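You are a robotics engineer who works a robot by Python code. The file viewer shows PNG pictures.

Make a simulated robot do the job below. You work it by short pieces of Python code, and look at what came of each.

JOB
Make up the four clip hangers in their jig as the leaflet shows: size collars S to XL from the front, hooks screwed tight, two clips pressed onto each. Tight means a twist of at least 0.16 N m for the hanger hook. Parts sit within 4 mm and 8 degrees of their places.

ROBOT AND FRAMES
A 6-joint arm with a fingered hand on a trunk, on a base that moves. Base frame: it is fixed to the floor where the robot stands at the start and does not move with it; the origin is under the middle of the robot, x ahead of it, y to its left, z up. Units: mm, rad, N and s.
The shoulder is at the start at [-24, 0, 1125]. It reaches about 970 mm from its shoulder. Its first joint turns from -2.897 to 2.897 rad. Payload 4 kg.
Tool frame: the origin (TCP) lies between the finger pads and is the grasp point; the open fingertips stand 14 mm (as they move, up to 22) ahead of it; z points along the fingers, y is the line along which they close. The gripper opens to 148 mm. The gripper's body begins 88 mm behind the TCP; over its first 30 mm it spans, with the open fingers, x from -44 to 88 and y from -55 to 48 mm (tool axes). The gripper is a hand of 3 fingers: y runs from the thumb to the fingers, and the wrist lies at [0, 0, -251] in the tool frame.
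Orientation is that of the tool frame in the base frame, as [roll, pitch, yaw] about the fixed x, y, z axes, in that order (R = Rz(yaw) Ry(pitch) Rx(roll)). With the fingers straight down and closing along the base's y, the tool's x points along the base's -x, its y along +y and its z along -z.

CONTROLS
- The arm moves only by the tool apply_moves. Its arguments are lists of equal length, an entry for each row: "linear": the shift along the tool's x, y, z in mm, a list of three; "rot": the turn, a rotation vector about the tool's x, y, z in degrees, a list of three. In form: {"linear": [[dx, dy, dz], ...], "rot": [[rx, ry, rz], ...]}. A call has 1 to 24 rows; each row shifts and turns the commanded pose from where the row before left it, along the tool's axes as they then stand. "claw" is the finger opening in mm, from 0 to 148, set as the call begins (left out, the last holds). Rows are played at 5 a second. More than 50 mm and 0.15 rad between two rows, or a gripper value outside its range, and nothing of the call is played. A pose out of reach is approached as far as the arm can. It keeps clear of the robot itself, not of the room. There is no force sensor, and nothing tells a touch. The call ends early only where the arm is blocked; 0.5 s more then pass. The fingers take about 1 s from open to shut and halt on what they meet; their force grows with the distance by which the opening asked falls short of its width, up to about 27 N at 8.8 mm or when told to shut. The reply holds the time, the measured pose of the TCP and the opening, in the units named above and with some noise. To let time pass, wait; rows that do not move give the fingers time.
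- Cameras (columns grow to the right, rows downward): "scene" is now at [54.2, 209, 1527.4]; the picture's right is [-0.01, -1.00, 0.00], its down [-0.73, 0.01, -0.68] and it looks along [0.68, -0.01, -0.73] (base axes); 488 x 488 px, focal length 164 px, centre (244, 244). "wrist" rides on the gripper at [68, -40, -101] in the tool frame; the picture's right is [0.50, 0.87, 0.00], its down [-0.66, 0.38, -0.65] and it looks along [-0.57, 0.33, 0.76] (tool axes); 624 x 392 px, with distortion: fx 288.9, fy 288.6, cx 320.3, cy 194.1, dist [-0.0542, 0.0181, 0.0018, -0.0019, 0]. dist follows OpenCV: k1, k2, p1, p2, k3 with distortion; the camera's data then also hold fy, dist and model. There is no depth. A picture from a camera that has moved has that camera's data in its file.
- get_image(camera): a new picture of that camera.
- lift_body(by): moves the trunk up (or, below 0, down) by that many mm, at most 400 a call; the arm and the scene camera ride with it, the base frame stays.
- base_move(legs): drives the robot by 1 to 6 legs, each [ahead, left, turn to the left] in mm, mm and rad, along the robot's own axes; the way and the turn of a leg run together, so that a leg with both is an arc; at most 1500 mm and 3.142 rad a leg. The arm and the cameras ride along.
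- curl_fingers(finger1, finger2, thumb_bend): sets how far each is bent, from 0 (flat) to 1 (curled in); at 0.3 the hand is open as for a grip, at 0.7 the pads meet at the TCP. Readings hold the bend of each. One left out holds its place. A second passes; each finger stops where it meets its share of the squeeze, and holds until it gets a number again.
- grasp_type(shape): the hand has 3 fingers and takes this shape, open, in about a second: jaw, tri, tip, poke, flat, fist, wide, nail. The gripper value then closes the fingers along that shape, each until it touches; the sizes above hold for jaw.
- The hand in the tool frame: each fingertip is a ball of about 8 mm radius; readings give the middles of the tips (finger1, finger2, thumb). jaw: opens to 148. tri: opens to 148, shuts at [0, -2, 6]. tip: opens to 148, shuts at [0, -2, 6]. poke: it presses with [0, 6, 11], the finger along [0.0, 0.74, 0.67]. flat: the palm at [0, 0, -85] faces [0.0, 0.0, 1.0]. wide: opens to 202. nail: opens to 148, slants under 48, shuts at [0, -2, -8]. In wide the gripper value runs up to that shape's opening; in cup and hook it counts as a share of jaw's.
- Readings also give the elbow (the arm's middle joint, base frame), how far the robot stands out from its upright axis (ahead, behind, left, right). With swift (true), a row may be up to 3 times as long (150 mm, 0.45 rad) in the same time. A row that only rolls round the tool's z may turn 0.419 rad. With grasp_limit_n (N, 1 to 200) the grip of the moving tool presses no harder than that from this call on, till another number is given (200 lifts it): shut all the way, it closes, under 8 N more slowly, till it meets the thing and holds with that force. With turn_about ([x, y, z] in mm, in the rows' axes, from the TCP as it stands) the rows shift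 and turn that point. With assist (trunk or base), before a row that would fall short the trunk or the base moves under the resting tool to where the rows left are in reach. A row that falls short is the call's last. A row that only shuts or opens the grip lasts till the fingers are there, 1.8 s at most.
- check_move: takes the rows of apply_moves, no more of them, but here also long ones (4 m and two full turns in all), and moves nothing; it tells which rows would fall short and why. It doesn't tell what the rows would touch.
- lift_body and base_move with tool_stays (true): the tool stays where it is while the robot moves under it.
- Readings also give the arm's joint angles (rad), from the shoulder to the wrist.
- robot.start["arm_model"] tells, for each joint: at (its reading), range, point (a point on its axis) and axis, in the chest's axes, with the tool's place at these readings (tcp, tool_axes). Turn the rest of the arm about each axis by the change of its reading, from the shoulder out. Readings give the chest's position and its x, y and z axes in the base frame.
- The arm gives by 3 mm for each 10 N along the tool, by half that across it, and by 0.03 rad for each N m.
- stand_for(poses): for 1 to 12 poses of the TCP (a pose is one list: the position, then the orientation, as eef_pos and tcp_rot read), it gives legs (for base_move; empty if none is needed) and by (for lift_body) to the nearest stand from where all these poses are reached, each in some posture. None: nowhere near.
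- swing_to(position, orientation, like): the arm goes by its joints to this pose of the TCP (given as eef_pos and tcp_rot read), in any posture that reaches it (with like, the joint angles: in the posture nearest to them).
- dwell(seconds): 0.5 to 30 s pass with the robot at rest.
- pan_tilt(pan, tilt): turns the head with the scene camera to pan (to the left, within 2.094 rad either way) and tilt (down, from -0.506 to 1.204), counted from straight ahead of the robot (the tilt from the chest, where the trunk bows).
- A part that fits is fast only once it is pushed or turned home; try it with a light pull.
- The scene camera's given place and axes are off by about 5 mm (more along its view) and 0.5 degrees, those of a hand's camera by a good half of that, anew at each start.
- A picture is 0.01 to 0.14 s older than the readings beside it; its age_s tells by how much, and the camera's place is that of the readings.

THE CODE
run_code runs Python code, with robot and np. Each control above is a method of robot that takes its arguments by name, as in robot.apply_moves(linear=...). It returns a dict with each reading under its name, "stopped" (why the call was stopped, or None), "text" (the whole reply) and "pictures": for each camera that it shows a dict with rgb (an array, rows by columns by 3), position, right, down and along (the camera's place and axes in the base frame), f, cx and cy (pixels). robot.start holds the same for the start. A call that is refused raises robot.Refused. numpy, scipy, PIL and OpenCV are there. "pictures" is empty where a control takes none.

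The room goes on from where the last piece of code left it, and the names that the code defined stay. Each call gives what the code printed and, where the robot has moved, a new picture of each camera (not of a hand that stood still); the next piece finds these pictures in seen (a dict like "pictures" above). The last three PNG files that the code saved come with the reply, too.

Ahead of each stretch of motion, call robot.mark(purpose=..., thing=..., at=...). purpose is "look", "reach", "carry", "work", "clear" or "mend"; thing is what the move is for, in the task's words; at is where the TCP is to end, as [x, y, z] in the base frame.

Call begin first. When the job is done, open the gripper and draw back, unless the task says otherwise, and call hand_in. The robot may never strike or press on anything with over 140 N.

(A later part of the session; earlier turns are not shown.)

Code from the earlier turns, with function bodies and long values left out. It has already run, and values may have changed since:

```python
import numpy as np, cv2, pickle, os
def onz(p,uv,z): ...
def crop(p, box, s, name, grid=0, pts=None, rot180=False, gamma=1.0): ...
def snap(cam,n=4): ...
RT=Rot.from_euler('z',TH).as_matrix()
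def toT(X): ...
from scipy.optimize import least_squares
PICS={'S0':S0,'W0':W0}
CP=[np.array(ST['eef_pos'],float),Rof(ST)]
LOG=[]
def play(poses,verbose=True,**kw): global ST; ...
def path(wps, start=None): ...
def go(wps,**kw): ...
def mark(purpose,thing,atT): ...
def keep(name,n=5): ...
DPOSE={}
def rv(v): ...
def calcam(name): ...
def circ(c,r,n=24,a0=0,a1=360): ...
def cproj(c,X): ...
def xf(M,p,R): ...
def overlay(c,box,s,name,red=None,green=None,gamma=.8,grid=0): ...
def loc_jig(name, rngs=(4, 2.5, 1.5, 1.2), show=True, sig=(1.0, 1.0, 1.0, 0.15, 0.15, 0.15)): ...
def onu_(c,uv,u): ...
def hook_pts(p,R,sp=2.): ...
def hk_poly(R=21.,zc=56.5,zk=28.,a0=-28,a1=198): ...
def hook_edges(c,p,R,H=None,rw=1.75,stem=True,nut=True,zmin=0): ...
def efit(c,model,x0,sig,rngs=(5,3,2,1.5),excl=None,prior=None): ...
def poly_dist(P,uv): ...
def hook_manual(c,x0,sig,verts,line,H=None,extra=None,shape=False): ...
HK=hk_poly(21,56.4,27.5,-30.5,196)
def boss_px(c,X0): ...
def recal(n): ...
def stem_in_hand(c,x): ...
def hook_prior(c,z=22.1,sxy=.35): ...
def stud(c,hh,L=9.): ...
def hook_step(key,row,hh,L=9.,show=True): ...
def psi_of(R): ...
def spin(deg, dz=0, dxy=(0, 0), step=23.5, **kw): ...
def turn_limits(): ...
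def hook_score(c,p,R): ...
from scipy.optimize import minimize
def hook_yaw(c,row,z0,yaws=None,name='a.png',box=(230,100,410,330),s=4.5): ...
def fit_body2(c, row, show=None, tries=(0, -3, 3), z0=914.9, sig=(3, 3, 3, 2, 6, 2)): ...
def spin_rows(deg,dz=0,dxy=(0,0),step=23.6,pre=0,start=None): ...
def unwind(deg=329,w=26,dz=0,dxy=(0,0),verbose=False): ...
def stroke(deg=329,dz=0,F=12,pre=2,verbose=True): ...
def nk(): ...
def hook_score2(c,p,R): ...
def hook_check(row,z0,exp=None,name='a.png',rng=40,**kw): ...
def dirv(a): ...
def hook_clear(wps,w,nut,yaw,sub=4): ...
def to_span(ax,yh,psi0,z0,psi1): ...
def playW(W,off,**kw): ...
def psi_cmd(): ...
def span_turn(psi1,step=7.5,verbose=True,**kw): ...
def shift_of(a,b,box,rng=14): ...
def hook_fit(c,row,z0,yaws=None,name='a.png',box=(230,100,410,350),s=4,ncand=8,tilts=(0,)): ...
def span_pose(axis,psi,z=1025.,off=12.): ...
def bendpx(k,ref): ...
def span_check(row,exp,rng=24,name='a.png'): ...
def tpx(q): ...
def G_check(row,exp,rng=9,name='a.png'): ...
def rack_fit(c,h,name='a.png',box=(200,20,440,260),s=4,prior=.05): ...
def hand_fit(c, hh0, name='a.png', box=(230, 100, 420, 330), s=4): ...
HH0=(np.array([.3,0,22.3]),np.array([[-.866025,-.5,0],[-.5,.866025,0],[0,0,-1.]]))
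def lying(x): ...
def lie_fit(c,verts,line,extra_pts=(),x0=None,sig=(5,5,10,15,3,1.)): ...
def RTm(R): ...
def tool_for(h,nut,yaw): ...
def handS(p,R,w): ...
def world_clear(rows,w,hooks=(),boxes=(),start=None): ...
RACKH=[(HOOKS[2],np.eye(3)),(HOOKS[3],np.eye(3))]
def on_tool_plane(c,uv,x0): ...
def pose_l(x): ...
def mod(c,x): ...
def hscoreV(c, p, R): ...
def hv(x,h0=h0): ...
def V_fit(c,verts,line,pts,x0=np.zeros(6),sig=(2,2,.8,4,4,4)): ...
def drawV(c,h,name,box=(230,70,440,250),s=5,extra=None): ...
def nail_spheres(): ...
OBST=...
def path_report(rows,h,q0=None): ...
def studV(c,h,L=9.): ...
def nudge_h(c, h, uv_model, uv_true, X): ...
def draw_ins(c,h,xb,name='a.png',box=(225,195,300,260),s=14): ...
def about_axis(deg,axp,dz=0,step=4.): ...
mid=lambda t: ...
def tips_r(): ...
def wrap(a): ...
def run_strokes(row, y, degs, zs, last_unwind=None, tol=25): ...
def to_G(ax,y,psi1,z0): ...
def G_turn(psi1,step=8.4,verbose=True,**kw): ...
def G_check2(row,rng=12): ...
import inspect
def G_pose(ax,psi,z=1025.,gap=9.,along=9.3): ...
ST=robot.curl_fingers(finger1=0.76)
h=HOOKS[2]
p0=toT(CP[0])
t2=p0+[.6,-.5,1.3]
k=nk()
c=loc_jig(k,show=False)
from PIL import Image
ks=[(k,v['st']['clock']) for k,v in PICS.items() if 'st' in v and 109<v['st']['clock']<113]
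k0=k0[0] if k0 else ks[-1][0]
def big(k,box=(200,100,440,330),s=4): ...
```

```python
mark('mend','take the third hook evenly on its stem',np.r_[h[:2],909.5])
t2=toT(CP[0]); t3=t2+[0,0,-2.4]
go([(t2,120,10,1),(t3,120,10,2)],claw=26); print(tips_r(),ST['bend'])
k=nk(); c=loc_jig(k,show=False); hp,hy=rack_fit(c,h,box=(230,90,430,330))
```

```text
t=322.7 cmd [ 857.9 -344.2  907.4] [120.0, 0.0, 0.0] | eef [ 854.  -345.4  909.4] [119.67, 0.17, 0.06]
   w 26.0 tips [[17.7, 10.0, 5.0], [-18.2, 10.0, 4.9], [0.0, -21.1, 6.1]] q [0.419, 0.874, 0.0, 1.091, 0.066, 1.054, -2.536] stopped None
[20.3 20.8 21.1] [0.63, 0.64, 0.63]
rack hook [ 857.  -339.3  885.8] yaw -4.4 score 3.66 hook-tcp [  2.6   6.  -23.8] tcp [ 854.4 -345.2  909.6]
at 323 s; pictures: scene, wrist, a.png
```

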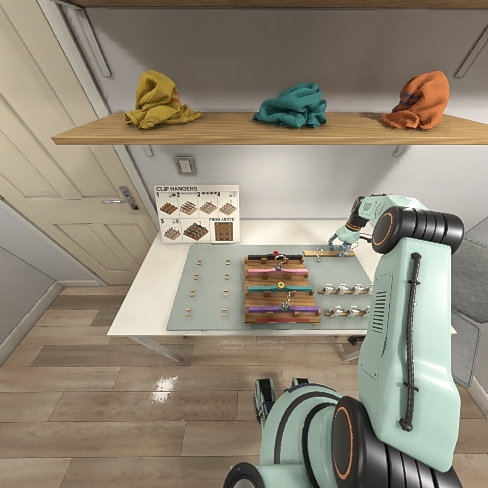

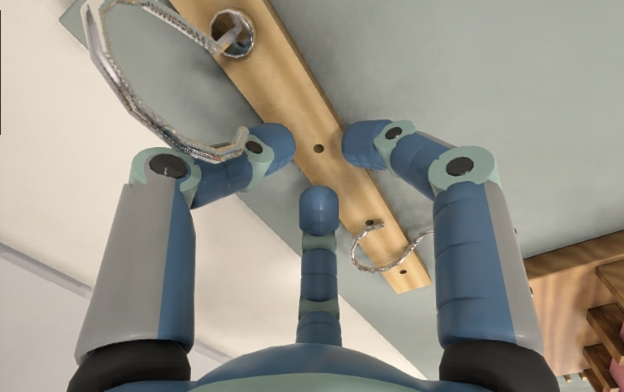

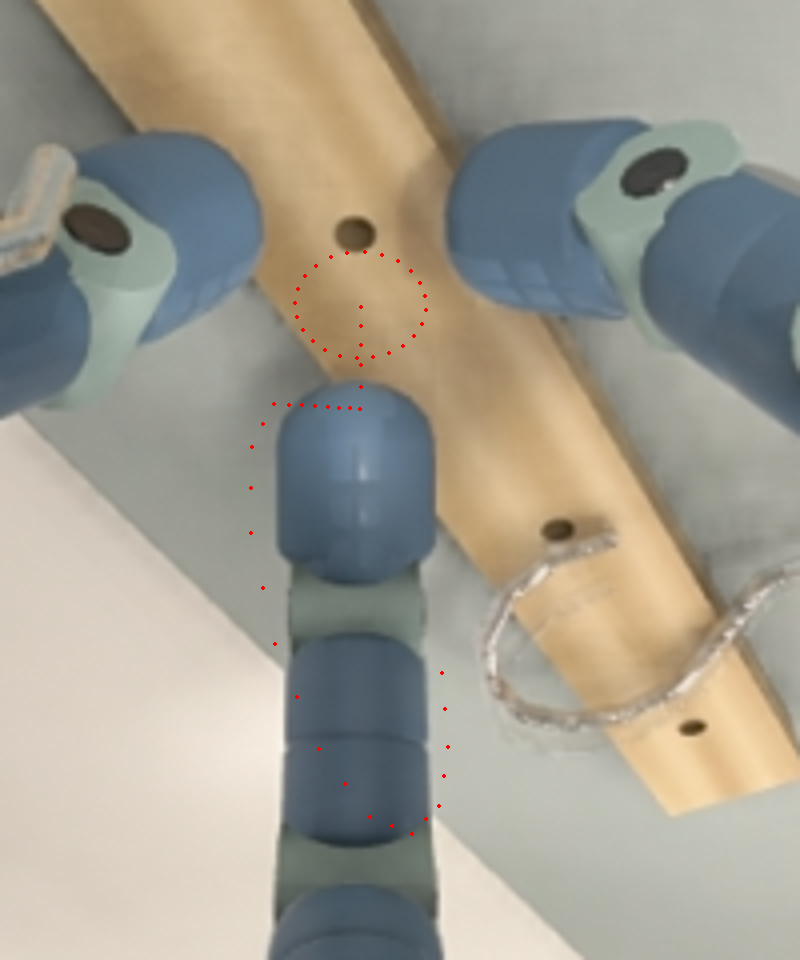

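```python
k=nk(); c=loc_jig(k,show=False)
crop(PICS[k],(330,170,500,320),6,'a.png')
s=snap('scene',5); crop(s,(280,225,380,285),10,'b.png')
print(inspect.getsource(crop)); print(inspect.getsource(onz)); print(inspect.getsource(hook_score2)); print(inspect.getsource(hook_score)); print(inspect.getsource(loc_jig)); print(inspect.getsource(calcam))
```

```text
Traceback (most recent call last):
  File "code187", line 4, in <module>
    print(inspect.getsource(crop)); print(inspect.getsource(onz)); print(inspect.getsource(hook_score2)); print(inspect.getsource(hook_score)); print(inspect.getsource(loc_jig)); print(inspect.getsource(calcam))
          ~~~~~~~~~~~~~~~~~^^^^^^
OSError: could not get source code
at 323 s; pictures: a.png, b.png
```

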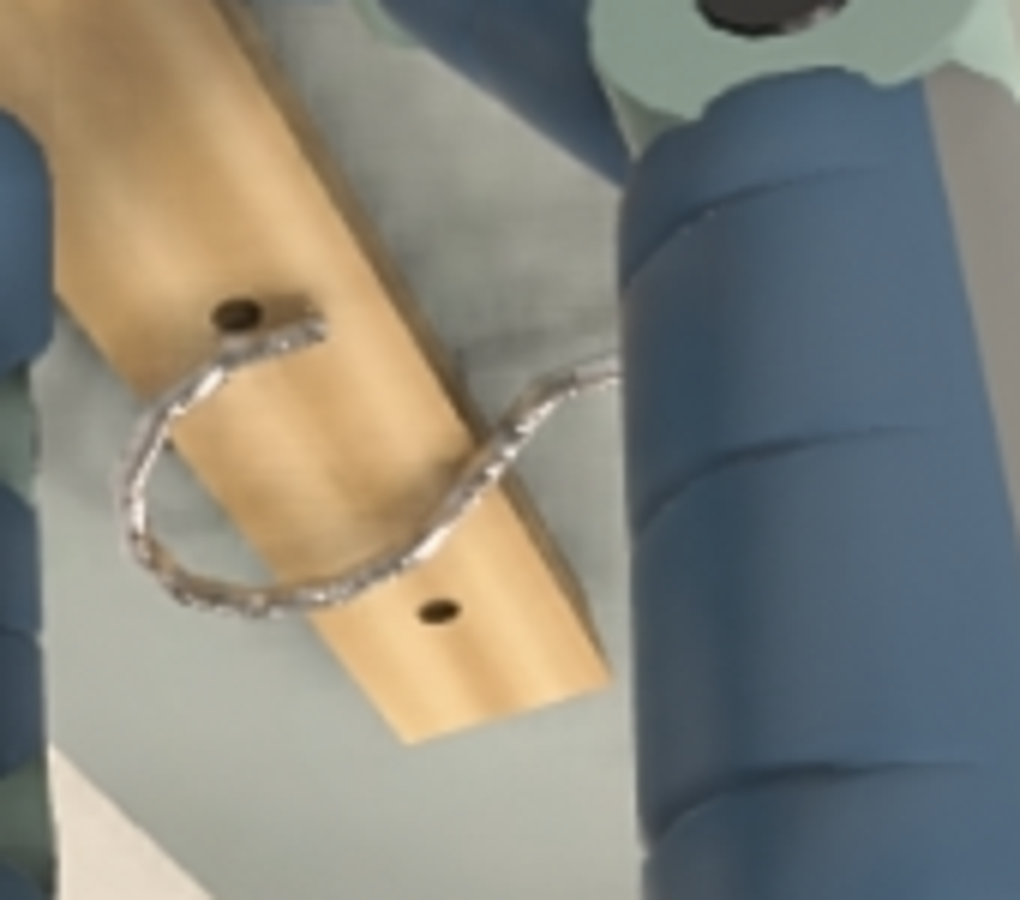

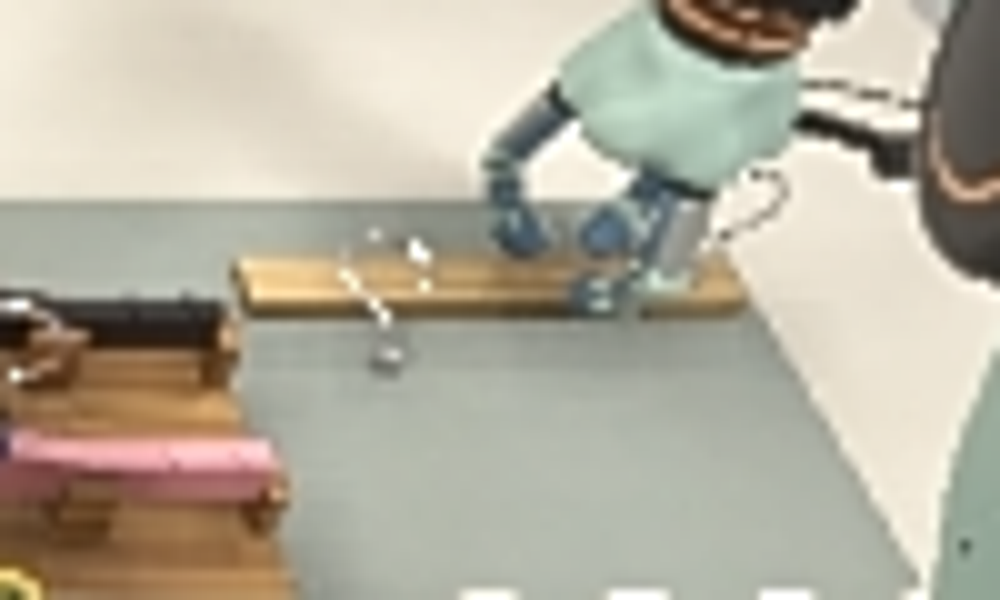

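```python
ks=[(k,v['st']['clock']) for k,v in PICS.items() if 'st' in v and 205<v['st']['clock']<254]; print(ks)
for i in range(123,137):
    p,R,r,w=LOG[i]; print(i,r['clock'],r['shape'],np.round(toT(p),1).tolist(),'R cols',np.round((RT.T@R).T,2).tolist(),r['grip_width'],r['fingertips'],r['joint angles'])
sel=[k for k,t in ks if t>=229]
ims=[np.clip(PICS[k]['rgb'],0,255).astype(np.uint8) for k in sel]
print(sel)
while len(ims)%3: ims.append(ims[0]*0)
Image.fromarray(np.vstack([np.hstack(ims[i:i+3]) for i in range(0,len(ims),3)])).save('a.png')
for n in ['RN','RC','RH','RF','LINE','NS','YAWI']:
    v=globals()[n]; print(n,type(v),np.round(v,2) if isinstance(v,np.ndarray) and v.size<20 else (v if not isinstance(v,np.ndarray) else v.shape))
```

```text
[('W94', 207.6), ('W95', 208.8), ('W96', 211.7), ('W97', 214.5), ('W98', 216.6), ('W99', 217.9), ('W100', 220.6), ('W101', 222.4), ('W102', 224.1), ('W103', 225.2), ('W104', 227.2), ('W105', 229.6), ('W106', 231.0), ('W107', 231.6), ('W108', 233.3), ('W109', 234.6), ('W110', 238.0), ('W111', 239.1), ('W112', 239.9), ('W113', 240.5), ('W114', 242.0), ('W115', 242.9), ('W116', 248.4), ('W117', 252.3)]
123 229.6 nail [767.1, -257.0, 900.2] R cols [[-0.61, 0.79, 0.0], [0.79, 0.61, 0.0], [0.0, 0.0, -1.0]] 23.6 [[16.7, 9.4, -8.2], [-16.9, 9.8, -8.3], [0.4, -20.0, -8.3]] [0.333, 0.599, 0.0, 1.672, 0.066, 0.745, -1.033]
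124 231.0 nail [768.4, -257.2, 870.0] R cols [[-0.6, 0.8, 0.0], [0.8, 0.6, 0.0], [0.0, 0.0, -1.0]] 23.6 [[16.7, 9.4, -8.2], [-16.9, 9.8, -8.3], [0.4, -20.0, -8.3]] [0.33, 0.654, 0.0, 1.669, 0.068, 0.695, -1.016]
125 231.6 nail [767.6, -258.1, 868.0] R cols [[-0.6, 0.8, 0.0], [0.8, 0.6, 0.0], [0.0, 0.0, -1.0]] 23.6 [[16.7, 9.4, -8.2], [-16.9, 9.8, -8.3], [0.4, -20.0, -8.3]] [0.333, 0.654, 0.0, 1.672, 0.07, 0.689, -1.021]
126 233.3 nail [768.1, -257.9, 867.0] R cols [[-0.6, 0.8, 0.0], [0.8, 0.6, 0.0], [0.0, 0.0, -1.0]] 5.6 [[6.6, 5.0, -9.3], [-6.7, 5.2, -8.6], [0.1, -10.4, -9.3]] [0.332, 0.66, 0.0, 1.669, 0.068, 0.689, -1.019]
127 234.6 nail [768.1, -257.9, 891.0] R cols [[-0.6, 0.8, 0.0], [0.8, 0.6, 0.0], [0.0, 0.0, -1.0]] 4.2 [[7.6, 4.2, -9.1], [-7.5, 3.0, -9.5], [0.1, -10.4, -9.3]] [0.333, 0.618, 0.0, 1.669, 0.066, 0.731, -1.018]
128 238.0 nail [717.3, -13.0, 1018.9] R cols [[-0.3, -0.16, 0.94], [0.9, 0.26, 0.34], [-0.3, 0.95, 0.07]] 4.1 [[7.6, 4.2, -9.1], [-7.7, 3.6, -9.8], [0.1, -10.4, -9.3]] [0.298, 0.93, 0.0, 1.522, 1.098, 1.963, -1.438]
129 239.1 nail [717.0, -12.3, 1001.8] R cols [[-0.3, -0.16, 0.94], [0.9, 0.26, 0.34], [-0.3, 0.95, 0.07]] 4.1 [[7.6, 4.2, -9.1], [-7.7, 3.6, -9.8], [0.1, -10.4, -9.3]] [0.297, 0.969, 0.0, 1.504, 1.093, 1.953, -1.457]
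130 239.9 nail [717.0, -12.3, 998.2] R cols [[-0.3, -0.16, 0.94], [0.9, 0.26, 0.34], [-0.3, 0.95, 0.07]] 4.0 [[7.6, 4.2, -9.1], [-7.7, 3.6, -9.8], [0.1, -10.4, -9.3]] [0.297, 0.976, 0.0, 1.501, 1.091, 1.951, -1.461]
131 240.5 nail [717.0, -12.3, 995.6] R cols [[-0.3, -0.16, 0.94], [0.9, 0.26, 0.34], [-0.3, 0.95, 0.07]] 4.0 [[7.6, 4.2, -9.1], [-7.7, 3.6, -9.8], [0.1, -10.4, -9.3]] [0.297, 0.979, 0.0, 1.497, 1.089, 1.951, -1.463]
132 242.0 nail [719.5, -12.9, 995.4] R cols [[-0.34, -0.05, 0.94], [0.94, -0.06, 0.34], [0.04, 1.0, 0.07]] 4.4 [[7.6, 4.2, -9.1], [-7.3, 3.5, -8.4], [-0.4, -9.9, -9.4]] [0.368, 0.878, 0.0, 1.801, 1.302, 1.78, -1.604]
133 242.9 nail [719.5, -12.9, 999.9] R cols [[-0.34, -0.05, 0.94], [0.94, -0.06, 0.34], [0.04, 1.0, 0.07]] 4.4 [[7.6, 4.2, -9.1], [-7.3, 3.5, -8.4], [-0.2, -10.0, -8.4]] [0.367, 0.867, 0.0, 1.806, 1.304, 1.78, -1.599]
134 243.7 nail [719.5, -12.9, 996.3] R cols [[-0.34, -0.05, 0.94], [0.94, -0.06, 0.34], [0.04, 1.0, 0.07]] 4.4 [[7.6, 4.2, -9.1], [-7.3, 3.5, -8.4], [0.1, -10.8, -10.1]] [0.367, 0.878, 0.0, 1.799, 1.304, 1.782, -1.602]
135 248.4 nail [717.0, -21.5, 1075.0] R cols [[-0.5, 0.87, 0.0], [0.87, 0.5, 0.0], [-0.0, 0.0, -1.0]] 21.9 [[15.9, 9.8, -8.4], [-16.1, 9.1, -8.3], [0.3, -18.9, -8.2]] [-0.143, 0.175, 0.0, 1.799, -0.021, 1.04, -0.368]
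136 252.3 jaw [716.6, -21.1, 988.4] R cols [[-0.1, -0.99, 0.0], [-0.99, 0.1, 0.0], [0.0, 0.0, -1.0]] 62.2 [[34.1, 19.2, 6.1], [-33.0, 18.8, 6.3], [0.1, -38.7, 6.0]] [-0.138, 0.286, 0.0, 1.915, -0.023, 0.806, -2.883]
['W105', 'W106', 'W107', 'W108', 'W109', 'W110', 'W111', 'W112', 'W113', 'W114', 'W115', 'W116', 'W117']
RN <class 'numpy.ndarray'> [[-0.7  0.7  0. ]
 [ 0.7  0.7  0. ]
 [ 0.   0.  -1. ]]
RC <class 'numpy.ndarray'> [ 796.4 -217.2  876.4]
RH <class 'numpy.ndarray'> [[-0.3  0.9  0. ]
 [-0.1 -0.1  1. ]
 [ 0.9  0.3  0.1]]
RF <class 'numpy.ndarray'> [[-0.3  0.9 -0.3]
 [-0.2  0.3  0.9]
 [ 0.9  0.3  0.1]]
LINE <class 'list'> [(316, 150), (317, 135), (319.5, 124), (327, 113), (336, 102.5), (349, 96.5), (362.5, 91.5), (376, 91), (391, 92.5), (400, 98.5), (410.5, 106), (415, 116), (420.5, 128), (420, 137), (288, 202.5), (282, 206), (296, 197.5)]
NS <class 'numpy.ndarray'> (66, 4)
YAWI <class 'int'> -76
at 323 s; pictures: a.png
```

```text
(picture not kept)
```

```python
import types
fs=[(n,f) for n,f in globals().items() if isinstance(f,types.FunctionType) and f.__code__.co_filename.startswith('code')]
fs.sort(key=lambda t:int(t[1].__code__.co_filename[4:] or 0))
print([(n,f.__code__.co_filename[4:]) for n,f in fs])
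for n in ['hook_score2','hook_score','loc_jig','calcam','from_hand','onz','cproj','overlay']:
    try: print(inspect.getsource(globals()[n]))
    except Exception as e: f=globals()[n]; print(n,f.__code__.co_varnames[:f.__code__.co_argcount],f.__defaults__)
```

```text
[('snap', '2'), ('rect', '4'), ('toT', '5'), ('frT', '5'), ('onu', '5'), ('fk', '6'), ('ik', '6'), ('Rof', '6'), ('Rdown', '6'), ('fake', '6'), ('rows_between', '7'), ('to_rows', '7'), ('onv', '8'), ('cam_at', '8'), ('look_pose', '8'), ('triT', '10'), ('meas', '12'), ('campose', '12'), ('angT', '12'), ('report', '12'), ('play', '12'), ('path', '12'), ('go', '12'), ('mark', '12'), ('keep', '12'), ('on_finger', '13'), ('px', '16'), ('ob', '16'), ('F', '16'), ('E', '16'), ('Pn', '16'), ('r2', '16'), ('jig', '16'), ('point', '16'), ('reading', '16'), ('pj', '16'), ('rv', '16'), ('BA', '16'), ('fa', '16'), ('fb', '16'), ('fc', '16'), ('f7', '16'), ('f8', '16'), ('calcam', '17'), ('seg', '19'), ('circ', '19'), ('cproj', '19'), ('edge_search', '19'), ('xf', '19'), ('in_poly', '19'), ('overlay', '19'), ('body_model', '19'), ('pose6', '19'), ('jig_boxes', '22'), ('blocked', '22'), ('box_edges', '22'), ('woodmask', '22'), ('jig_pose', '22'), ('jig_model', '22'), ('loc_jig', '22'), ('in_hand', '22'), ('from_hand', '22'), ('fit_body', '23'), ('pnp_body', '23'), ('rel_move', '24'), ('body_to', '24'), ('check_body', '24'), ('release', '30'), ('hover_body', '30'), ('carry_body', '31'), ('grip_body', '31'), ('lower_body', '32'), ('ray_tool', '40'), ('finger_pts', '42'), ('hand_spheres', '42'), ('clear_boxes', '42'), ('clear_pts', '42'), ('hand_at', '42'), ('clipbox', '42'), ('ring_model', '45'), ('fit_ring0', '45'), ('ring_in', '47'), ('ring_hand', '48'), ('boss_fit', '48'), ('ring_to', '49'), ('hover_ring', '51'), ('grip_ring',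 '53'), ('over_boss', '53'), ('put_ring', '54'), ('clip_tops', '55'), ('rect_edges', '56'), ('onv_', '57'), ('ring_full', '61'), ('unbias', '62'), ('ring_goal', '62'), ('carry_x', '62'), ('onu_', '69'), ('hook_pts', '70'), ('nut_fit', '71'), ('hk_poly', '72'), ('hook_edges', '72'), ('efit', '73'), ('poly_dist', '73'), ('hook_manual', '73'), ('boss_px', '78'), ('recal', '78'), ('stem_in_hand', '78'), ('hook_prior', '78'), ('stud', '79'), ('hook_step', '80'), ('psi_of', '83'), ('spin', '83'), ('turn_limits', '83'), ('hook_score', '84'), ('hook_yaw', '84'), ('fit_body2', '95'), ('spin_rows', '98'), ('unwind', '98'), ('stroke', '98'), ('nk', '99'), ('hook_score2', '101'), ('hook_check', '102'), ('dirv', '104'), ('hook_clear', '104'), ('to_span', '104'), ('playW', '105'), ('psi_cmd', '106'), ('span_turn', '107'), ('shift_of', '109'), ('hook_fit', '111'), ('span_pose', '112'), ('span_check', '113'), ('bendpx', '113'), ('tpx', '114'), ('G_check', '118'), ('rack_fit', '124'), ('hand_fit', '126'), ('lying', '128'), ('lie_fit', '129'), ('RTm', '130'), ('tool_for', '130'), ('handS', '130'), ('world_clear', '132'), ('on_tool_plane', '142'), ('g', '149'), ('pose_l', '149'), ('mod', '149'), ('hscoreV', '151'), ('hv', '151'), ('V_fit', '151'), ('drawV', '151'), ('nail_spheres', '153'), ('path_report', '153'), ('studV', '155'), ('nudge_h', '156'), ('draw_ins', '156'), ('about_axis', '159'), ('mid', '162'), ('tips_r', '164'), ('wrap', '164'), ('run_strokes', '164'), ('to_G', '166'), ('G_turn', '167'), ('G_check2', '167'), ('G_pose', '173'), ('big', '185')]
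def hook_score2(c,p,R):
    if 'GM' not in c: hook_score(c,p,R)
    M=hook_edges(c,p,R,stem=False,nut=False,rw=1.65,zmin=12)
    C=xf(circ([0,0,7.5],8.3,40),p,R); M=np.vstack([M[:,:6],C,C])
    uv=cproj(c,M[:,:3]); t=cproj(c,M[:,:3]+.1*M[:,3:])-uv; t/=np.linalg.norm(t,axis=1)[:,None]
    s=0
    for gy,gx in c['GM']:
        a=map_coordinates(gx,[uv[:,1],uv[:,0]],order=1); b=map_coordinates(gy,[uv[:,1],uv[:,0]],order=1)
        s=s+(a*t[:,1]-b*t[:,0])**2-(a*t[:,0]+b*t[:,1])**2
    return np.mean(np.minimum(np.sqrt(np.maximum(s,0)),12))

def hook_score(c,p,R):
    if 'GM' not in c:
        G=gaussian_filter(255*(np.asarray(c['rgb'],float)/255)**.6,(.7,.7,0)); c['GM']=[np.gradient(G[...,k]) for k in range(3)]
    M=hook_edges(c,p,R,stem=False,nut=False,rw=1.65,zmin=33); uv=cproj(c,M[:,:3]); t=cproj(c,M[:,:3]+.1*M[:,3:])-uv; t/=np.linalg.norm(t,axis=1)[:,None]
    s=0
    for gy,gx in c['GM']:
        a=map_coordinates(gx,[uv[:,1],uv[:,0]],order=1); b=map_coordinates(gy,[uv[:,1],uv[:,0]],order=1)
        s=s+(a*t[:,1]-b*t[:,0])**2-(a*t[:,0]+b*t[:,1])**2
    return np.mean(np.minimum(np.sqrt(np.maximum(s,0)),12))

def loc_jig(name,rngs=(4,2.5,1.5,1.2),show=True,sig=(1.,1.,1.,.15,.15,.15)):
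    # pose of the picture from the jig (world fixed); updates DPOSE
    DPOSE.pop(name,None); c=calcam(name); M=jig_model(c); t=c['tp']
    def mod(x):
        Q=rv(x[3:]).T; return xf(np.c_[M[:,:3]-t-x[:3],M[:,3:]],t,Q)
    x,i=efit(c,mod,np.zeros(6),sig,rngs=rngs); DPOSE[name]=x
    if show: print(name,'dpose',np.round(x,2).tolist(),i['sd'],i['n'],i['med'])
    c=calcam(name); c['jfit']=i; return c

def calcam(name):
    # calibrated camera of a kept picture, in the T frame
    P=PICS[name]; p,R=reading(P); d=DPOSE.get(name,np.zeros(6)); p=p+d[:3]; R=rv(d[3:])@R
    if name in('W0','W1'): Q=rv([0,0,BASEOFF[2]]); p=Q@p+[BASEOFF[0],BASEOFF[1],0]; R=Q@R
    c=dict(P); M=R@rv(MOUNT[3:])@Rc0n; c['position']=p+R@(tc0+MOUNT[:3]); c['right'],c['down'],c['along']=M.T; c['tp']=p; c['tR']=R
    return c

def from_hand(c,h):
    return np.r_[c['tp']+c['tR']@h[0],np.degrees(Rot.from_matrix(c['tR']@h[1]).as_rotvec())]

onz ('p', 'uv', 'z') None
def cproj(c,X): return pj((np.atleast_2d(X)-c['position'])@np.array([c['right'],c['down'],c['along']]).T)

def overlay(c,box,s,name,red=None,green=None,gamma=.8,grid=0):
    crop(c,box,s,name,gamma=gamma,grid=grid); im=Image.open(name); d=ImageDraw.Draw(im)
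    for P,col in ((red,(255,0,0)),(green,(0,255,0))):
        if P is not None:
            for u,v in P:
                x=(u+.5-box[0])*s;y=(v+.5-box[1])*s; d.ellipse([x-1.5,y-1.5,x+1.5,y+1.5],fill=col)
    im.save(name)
at 323 s; pictures: none, as the robot has not moved
```

```python
cv=lambda x,y:(x/6+329.5,y/6+169.5)
line=[cv(*q) for q in [(280,340),(240,355),(200,388),(165,425),(140,470),(128,510),(150,565),(185,597),(255,603),(340,592),(385,572),(425,548),(480,480),(515,430),(580,378),(615,370)]]
verts=[(11,cv(325,325)),(1,cv(545,392))]
print(k,np.round(c['tp'],1),[np.round(toT(onz(PICS[k],uv,887.7)),1) if False else None for uv in line[:1]])
def ray_z(c,uv,z):
    f=lambda X:(cproj(c,np.r_[X,z][None])[0]-uv); return np.r_[least_squares(f,c['tp'][:2]).x,z]
for uv in [verts[0][1],line[5],line[9],verts[1][1],line[-1]]: print(np.round(ray_z(c,np.array(uv),887.7),1))
print('holes',np.round(ray_z(c,np.array(cv(237,315)),886),1),np.round(ray_z(c,np.array(cv(438,611)),886),1))
print('scene nut',np.round(toT(onz(s,(318.3,260),880.8)),1))
def lie2(c,verts,line,x0,pts=(),sig=(8,8,15,10,6,1.),rack=True):
    def f(x):
        p,R=lying(x); Q=HK@R.T+p; P=cproj(c,Q); W=hook_pts(p,R,1.)
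        e=[(P[k]-uv)/1. for k,uv in verts]+[[poly_dist(P,np.array(uv))/.5] for uv in line]+[(cproj(c,(p+R@np.array(q,float))[None])[0]-uv)/sd for q,uv,sd in pts]
        m=(W[:,0]>839)&(W[:,0]<868); low=W[m,2].min()-1.7-886 if m.any() else 0
        return np.r_[np.concatenate(e),(x-x0)/sig,low/.5*rack]
    s=least_squares(f,x0); print(np.round(s.x,2).tolist(),np.round(np.sqrt(np.diag(np.linalg.pinv(s.jac.T@s.jac))),2).tolist(),'rms',np.sqrt(np.mean(s.fun**2)).round(2)); return s.x,s.cost
best=[]
for roll in (0,180):
    for hd in (0,90,180,270):
        best.append(lie2(c,verts,line,np.array([805,-250,hd,roll,0,0.]),sig=(15,15,60,15,10,1.)))
XL=min(best,key=lambda t:t[1])[0]; p_,R_=lying(XL); print(np.round(XL,1),np.round(p_,1),np.round(R_,2)); print(np.round(HK@R_.T+p_,1))
overlay(c,(330,170,500,320),6,'a.png',cproj(c,hook_pts(p_,R_,3)))
```

```text
W137 [ 854.4 -345.3  909.6] [None]
[ 846.7 -277.   887.7]
[ 878.9 -259.2  887.7]
[ 863.6 -230.7  887.7]
[ 829.8 -254.4  887.7]
[ 822.  -253.9  887.7]
holes [ 854.7 -281.4  886. ] [ 855.  -217.7  886. ]
scene nut [ 819.6 -247.1  880.8]
[803.49, -244.25, -105.07, 6.21, 11.9, -0.97] [0.33, 0.86, 0.99, 0.61, 0.62, 0.54] rms 0.91
[815.51, -275.81, 61.49, 125.44, 125.86, -12.52] [0.81, 0.75, 1.25, 0.96, 0.72, 0.53] rms 11.29
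[803.5, -244.22, 254.88, 6.22, 11.92, -0.98] [0.33, 0.86, 0.99, 0.61, 0.62, 0.54] rms 0.88
[803.5, -244.24, 254.91, 6.21, 11.91, -0.98] [0.33, 0.86, 0.99, 0.61, 0.62, 0.54] rms 0.85
[797.46, -263.98, -101.68, 107.35, 10.11, 11.93] [0.32, 0.83, 0.73, 0.45, 0.69, 0.66] rms 4.7
[797.47, -263.94, 258.27, 107.37, 10.14, 11.9] [0.32, 0.83, 0.73, 0.45, 0.69, 0.66] rms 4.72
[805.09, -248.57, 268.66, 180.38, 0.12, 4.42] [0.26, 0.8, 0.87, 0.49, 0.59, 0.58] rms 10.52
[801.67, -258.17, 274.1, 178.58, 0.86, 6.68] [0.33, 0.83, 0.91, 0.55, 0.62, 0.62] rms 10.82
[ 803.5 -244.2  254.9    6.2   11.9   -1. ] [ 803.5 -244.2  879.6] [[-0.2 -0.2  0.9]
 [-0.1 -1.  -0.2]
 [ 1.  -0.1  0.2]]
[[ 810.6 -246.1  881.2]
 [ 829.5 -251.2  885.3]
 [ 851.  -238.4  891. ]
 [ 859.9 -237.9  893.1]
 [ 868.2 -241.3  894.8]
 [ 874.3 -248.1  895.9]
 [ 877.1 -256.8  896.1]
 [ 876.1 -265.8  895.4]
 [ 871.3 -273.5  893.9]
 [ 863.9 -278.4  891.9]
 [ 855.  -279.5  889.8]
 [ 846.5 -276.6  887.9]]
at 323 s; pictures: a.png
```

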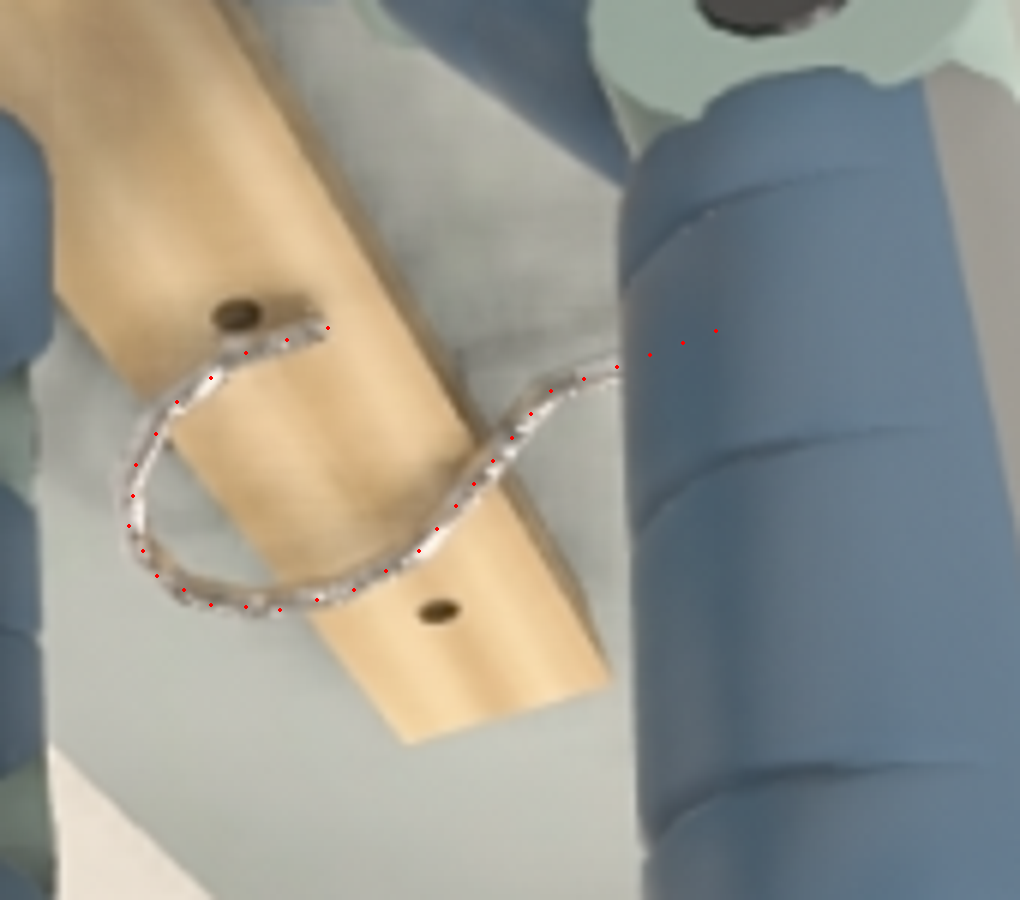

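```python
import linecache
p_,R_=lying(XL); O=p_+R_@[0,1.1,3.75]; psiC=XL[2]-360
off=np.array([3.2,0.8,-1.8]); p0=toT(CP[0])
W=[(p0+[-8,22,14],100,30),(np.r_[830,-280,930],10,30),(np.r_[O[:2],922]+off,psiC,30)]
rows=path(W); print(len(rows),np.round(O,1),round(psiC,1),world_clear(rows,32,[RACKH[1],(p_,R_)],[b for i,b in enumerate(OBST) if i!=3]))
mark('mend','fallen hook: slide it clear of the rack',np.r_[O[:2],888])
play(rows,claw=32,grasp_limit_n=5)
k=nk(); c=loc_jig(k); print(k,c['tp'],toT(CP[0]))
overlay(c,(180,20,460,280),4,'a.png',cproj(c,np.vstack([hook_pts(p_,R_,sp=3),xf(circ([0,0,0],8.,20),p_,R_)[:,:3],xf(circ([0,0,7.5],8.,20),p_,R_)[:,:3]])),grid=10)
```

```text
30 [ 806.8 -246.3  880.3] -105.1 [ 5.8 11.1]
t=328.1 cmd [ 818.  -259.3  924.1] [-59.06, 0.0, 0.0] | eef [ 813.9 -259.3  925.6] [-59.27, 0.0, 0.11]
   w 33.0 tips [[21.0, 11.7, 6.1], [-20.5, 12.5, 5.0], [-0.7, -23.5, 6.3]] q [0.311, 0.667, 0.0, 1.449, 0.054, 0.901, 0.693] stopped None
t=329.6 cmd [ 810.  -245.5  920.2] [-105.09, 0.0, 0.0] | eef [ 806.4 -245.1  921.6] [-105.34, 0.13, 0.06]
   w 33.0 tips [[21.0, 11.7, 6.1], [-20.5, 12.5, 5.0], [-0.7, -23.5, 6.3]] q [0.293, 0.646, 0.0, 1.504, 0.052, 0.864, 1.515] stopped None
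W138 dpose [-2.59, 3.04, -2.06, -0.24, -0.3, 0.38] [0.19, 0.19, 0.36, 0.1, 0.08, 0.03] 74 0.19
W138 [ 804.7 -242.8  918.4] [ 810.  -245.5  920.2]
at 330 s; pictures: scene, wrist, a.png
```

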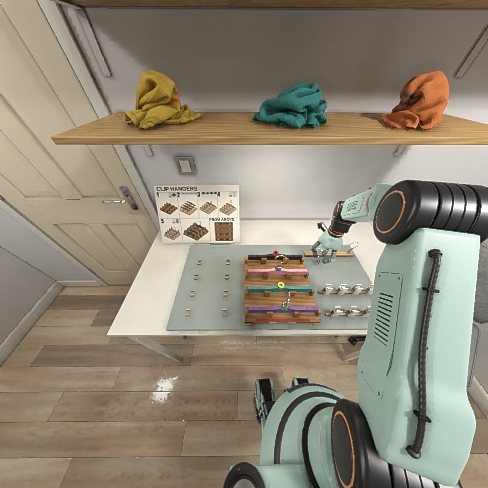

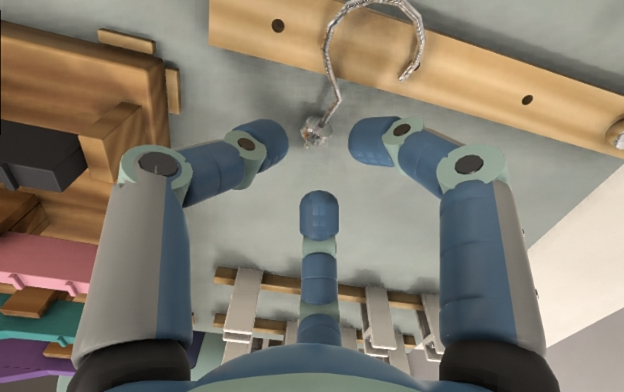

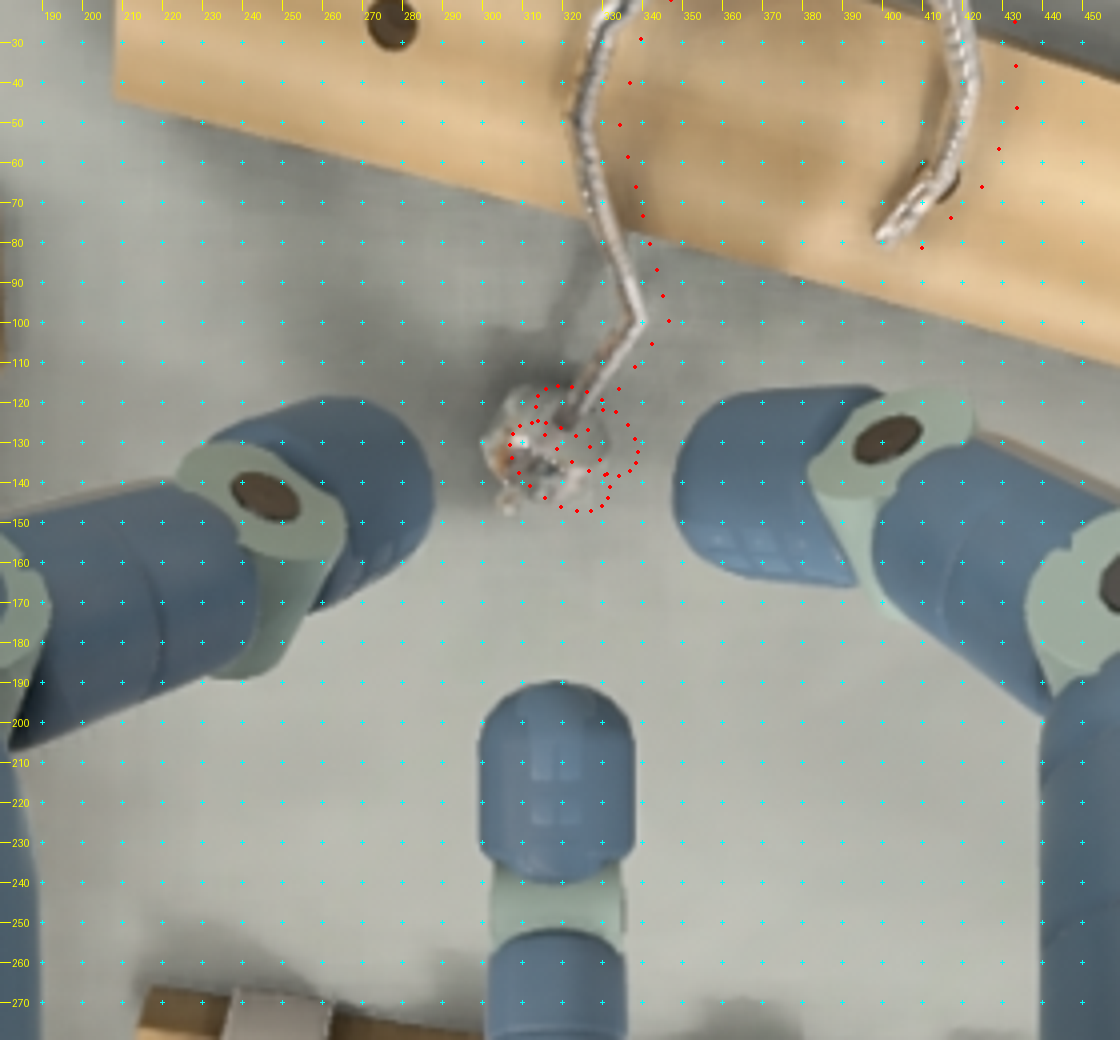

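```python
DPOSE.pop(k,None); c=calcam(k); print(c['tp'])
print('holes',np.round(ray_z(c,np.array((277.5,25.5)),886),1),np.round(ray_z(c,np.array((527.5,99.5)),886),1),'edge',np.round(ray_z(c,np.array((260.,57.)),886),1),np.round(ray_z(c,np.array((440.,104.)),886),1))
line=[(333,110),(328,118),(334,88),(330,74),(326,60),(325,48),(327,34),(331,24),(419,24),(421,40),(418,56),(413,66),(406,73)]
verts=[(1,(339.5,99.5)),(11,(400.5,79))]
XL,_=lie2(c,verts,line,XL,pts=[((0,0,3.75),(316,131.5),1.5),((0,0,-9),(306,146.5),1.5)],sig=(8,8,10,3,3,.7))
f=lambda x:-hook_score(c,*lying(x))+.05*(x[3]-XL[3])**2+.5*(x[4]-XL[4])**2+2*(x[5]-XL[5])**2
p_,R_=lying(XL); print(np.round(p_,1),np.round(p_+R_@[0,0,27.5],1))
overlay(c,(240,0,460,180),5,'a.png',cproj(c,np.vstack([hook_pts(p_,R_,sp=3),xf(circ([0,0,0],8.,20),p_,R_)[:,:3],xf(circ([0,0,7.5],8.,20),p_,R_)[:,:3]])))
```

```text
[ 807.3 -245.9  920.5]
holes [ 855.8 -216.   886. ] [ 855.3 -343.3  886. ] edge [ 841.1 -210.3  886. ] [ 841.3 -300.9  886. ]
[803.6, -244.83, 256.86, 5.52, 11.19, -0.64] [0.18, 0.26, 0.3, 0.85, 0.71, 0.5] rms 0.88
[ 803.6 -244.8  880. ] [ 829.9 -251.   885.3]
at 330 s; pictures: a.png
```

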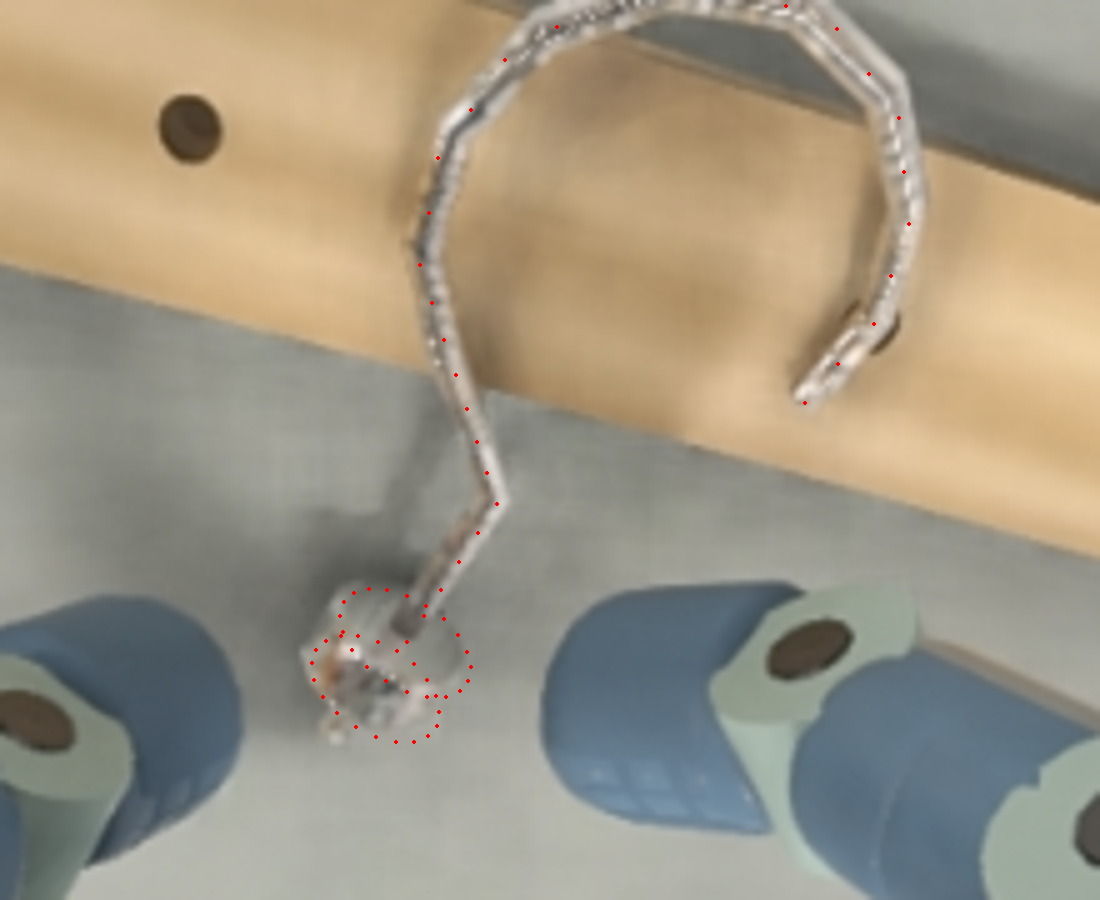

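```python
O=p_+R_@[0,1.1,3.75]; off=toT(CP[0])-c['tp']; off[2]=-1.3; print(np.round(O,1),off)
g1=np.r_[O[:2],888.8]+off
go([(g1+[0,0,8],CP[1],13),(g1,CP[1],4)],verbose=False)
go([(g1,CP[1],4,3)],claw=21)
k=nk(); c=calcam(k); print(k,c['tp'],tips_r())
overlay(c,(220,40,440,260),4.5,'a.png',cproj(c,np.vstack([hook_pts(p_,R_,sp=3),xf(circ([0,0,0],8.,20),p_,R_)[:,:3],xf(circ([0,0,7.5],8.,20),p_,R_)[:,:3]])))
```

```text
[ 807.  -246.7  880.6] [ 2.7  0.4 -1.3]
t=331.9 cmd [ 809.6 -246.3  887.5] [-105.09, 0.0, 0.0] | eef [ 805.9 -247.4  888.4] [-105.22, 0.15, 0.11]
   w 22.1 tips [[16.2, 8.1, 6.5], [-15.3, 9.3, 5.5], [0.9, -17.9, 6.2]] q [0.291, 0.696, 0.0, 1.515, 0.056, 0.803, 1.508] stopped None
W139 [ 806.3 -246.7  888.1] [18.1 17.9 17.9]
at 332 s; pictures: scene, wrist, a.png
```

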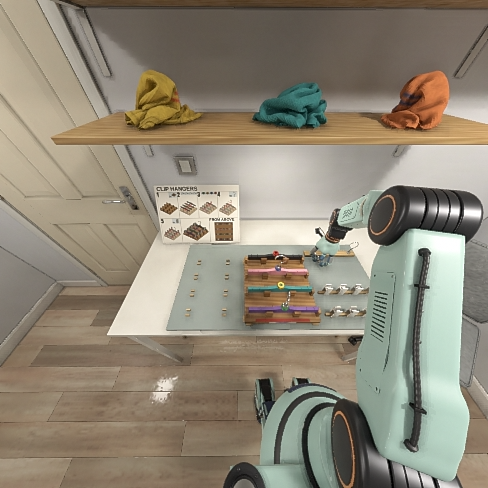

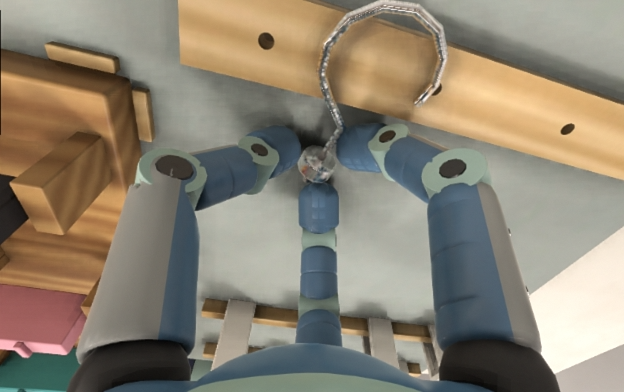

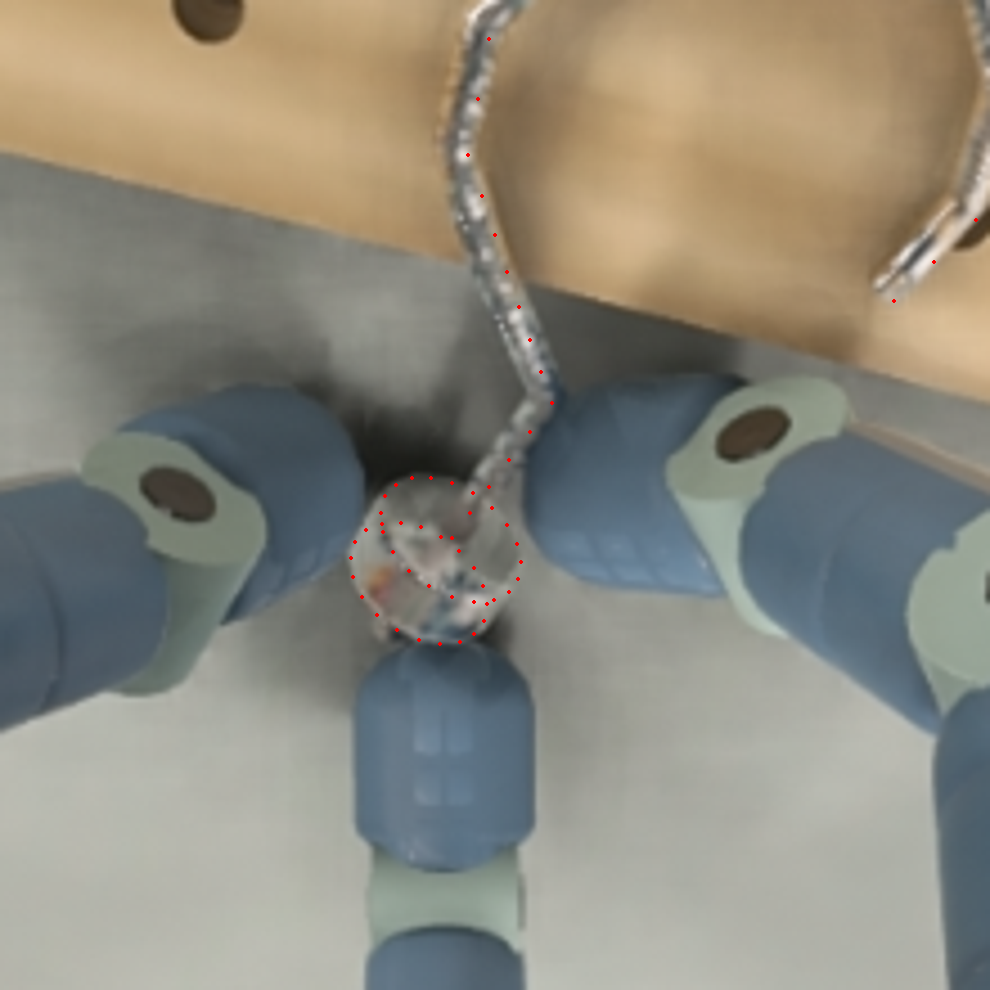

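```python
g2=toT(CP[0])+[-54,-4,0]
go([(g2,CP[1],6)])
k=nk(); c=calcam(k); print(k,c['tp'],tips_r())
crop(c,(230,0,470,220),4.5,'a.png',grid=10,gamma=.8)
```

```text
t=334.2 cmd [ 755.6 -250.3  887.5] [-105.09, 0.0, 0.0] | eef [ 752.1 -249.9  888.1] [-105.22, 0.2, 0.1]
   w 21.9 tips [[16.2, 8.1, 6.5], [-15.2, 9.4, 6.3], [0.9, -17.9, 6.2]] q [0.328, 0.597, 0.0, 1.731, 0.072, 0.686, 1.457] stopped None
W140 [ 751.8 -249.8  887.7] [18.1 17.9 17.9]
at 334 s; pictures: scene, wrist, a.png
```

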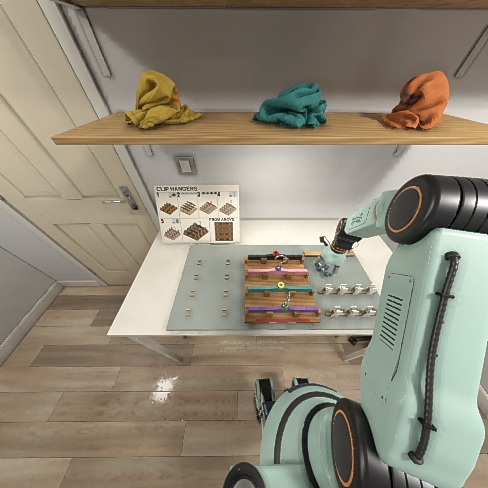

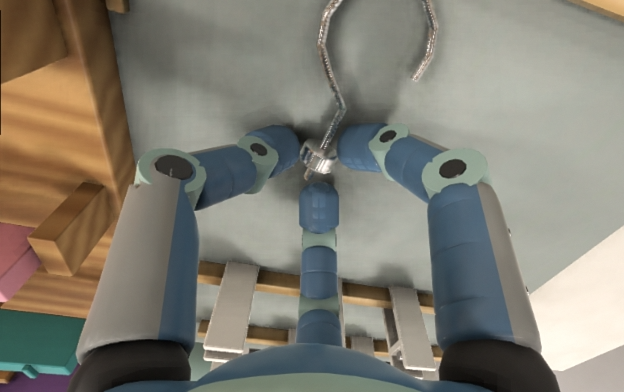

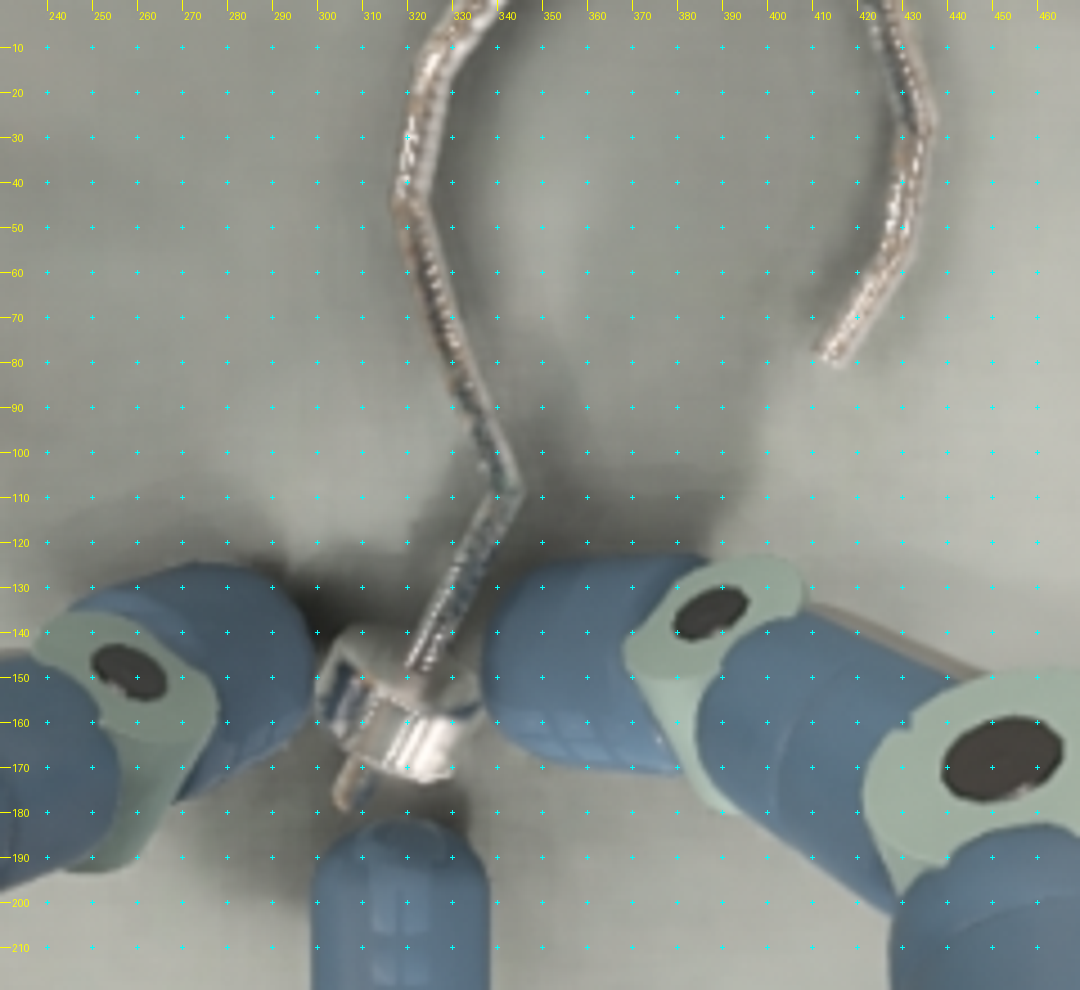

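```python
XL=lie_fit(c,[(1,(342,108)),(11,(414,79))],[(326,140),(334,123),(336,92),(330,76),(324,58),(321,44),(322,30),(325,15),(334,4),(428,6),(433,28),(431,44),(428,57),(421,68)],[((0,0,-9),(306,176))],x0=np.array([752,-250,259,-2,-5,.6]),sig=(15,15,20,2,.5,.5))
p_,R_=lying(XL); vtx=p_+R_@[0,0,27.5]; psiV=XL[2]+22.5-360; print(vtx,psiV)
off=np.array([3.2,-.2,-1.]); p=toT(CP[0])
mark('mend','fallen hook: nail pinch at its bend',np.r_[vtx[:2],872])
go([(p,CP[1],5,1),(p+[0,0,16],CP[1],8),(np.r_[vtx[:2],928]+off,psiV,15)],claw=32,verbose=False)
ST=robot.grasp_type(shape='nail')
go([(np.r_[vtx[:2],902]+off,psiV,7)],claw=24,grasp_limit_n=12)
k=nk(); c=calcam(k); print(k,c['tp'])
f=lambda x:-hook_score(c,*lying(x))+.05*(x[3]+2.5)**2+1*(x[4]+4.8)**2+2*(x[5]-.3)**2
r=minimize(f,XL,method='Nelder-Mead',options=dict(initial_simplex=np.vstack([XL,XL+np.diag([.8,.8,1,1,.3,.3])]))); print(np.round(r.x,2),r.fun); XL=r.x
p_,R_=lying(XL)
overlay(c,(200,30,440,270),4,'a.png',cproj(c,np.vstack([hook_pts(p_,R_,sp=3),xf(circ([0,0,0],8.,20),p_,R_)[:,:3]])))
```

```text
[ 753.5 -247.5  259.3   -0.8   -5.1   -0.2] [0.1 0.2 0.2 0.9 0.3 0.4] rms 1.24
[ 780.4 -252.6  878. ] -78.19470463034656
t=338.6 cmd [ 783.6 -252.8  901. ] [-78.19, 0.0, 0.0] | eef [ 780.1 -253.3  901.5] [-78.24, -0.07, 0.08]
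   w 83.7 tips [[38.4, 22.5, 5.1], [-36.2, 20.8, 4.8], [-0.1, -52.3, 6.1]] q [0.318, 0.628, 0.0, 1.609, 0.059, 0.78, 1.011] stopped None
W141 [ 780.9 -253.1  901.6]
[ 754.  -248.2  260.1   -2.    -4.8    0.3] -7.829437495902801
at 339 s; pictures: scene, wrist, a.png
```

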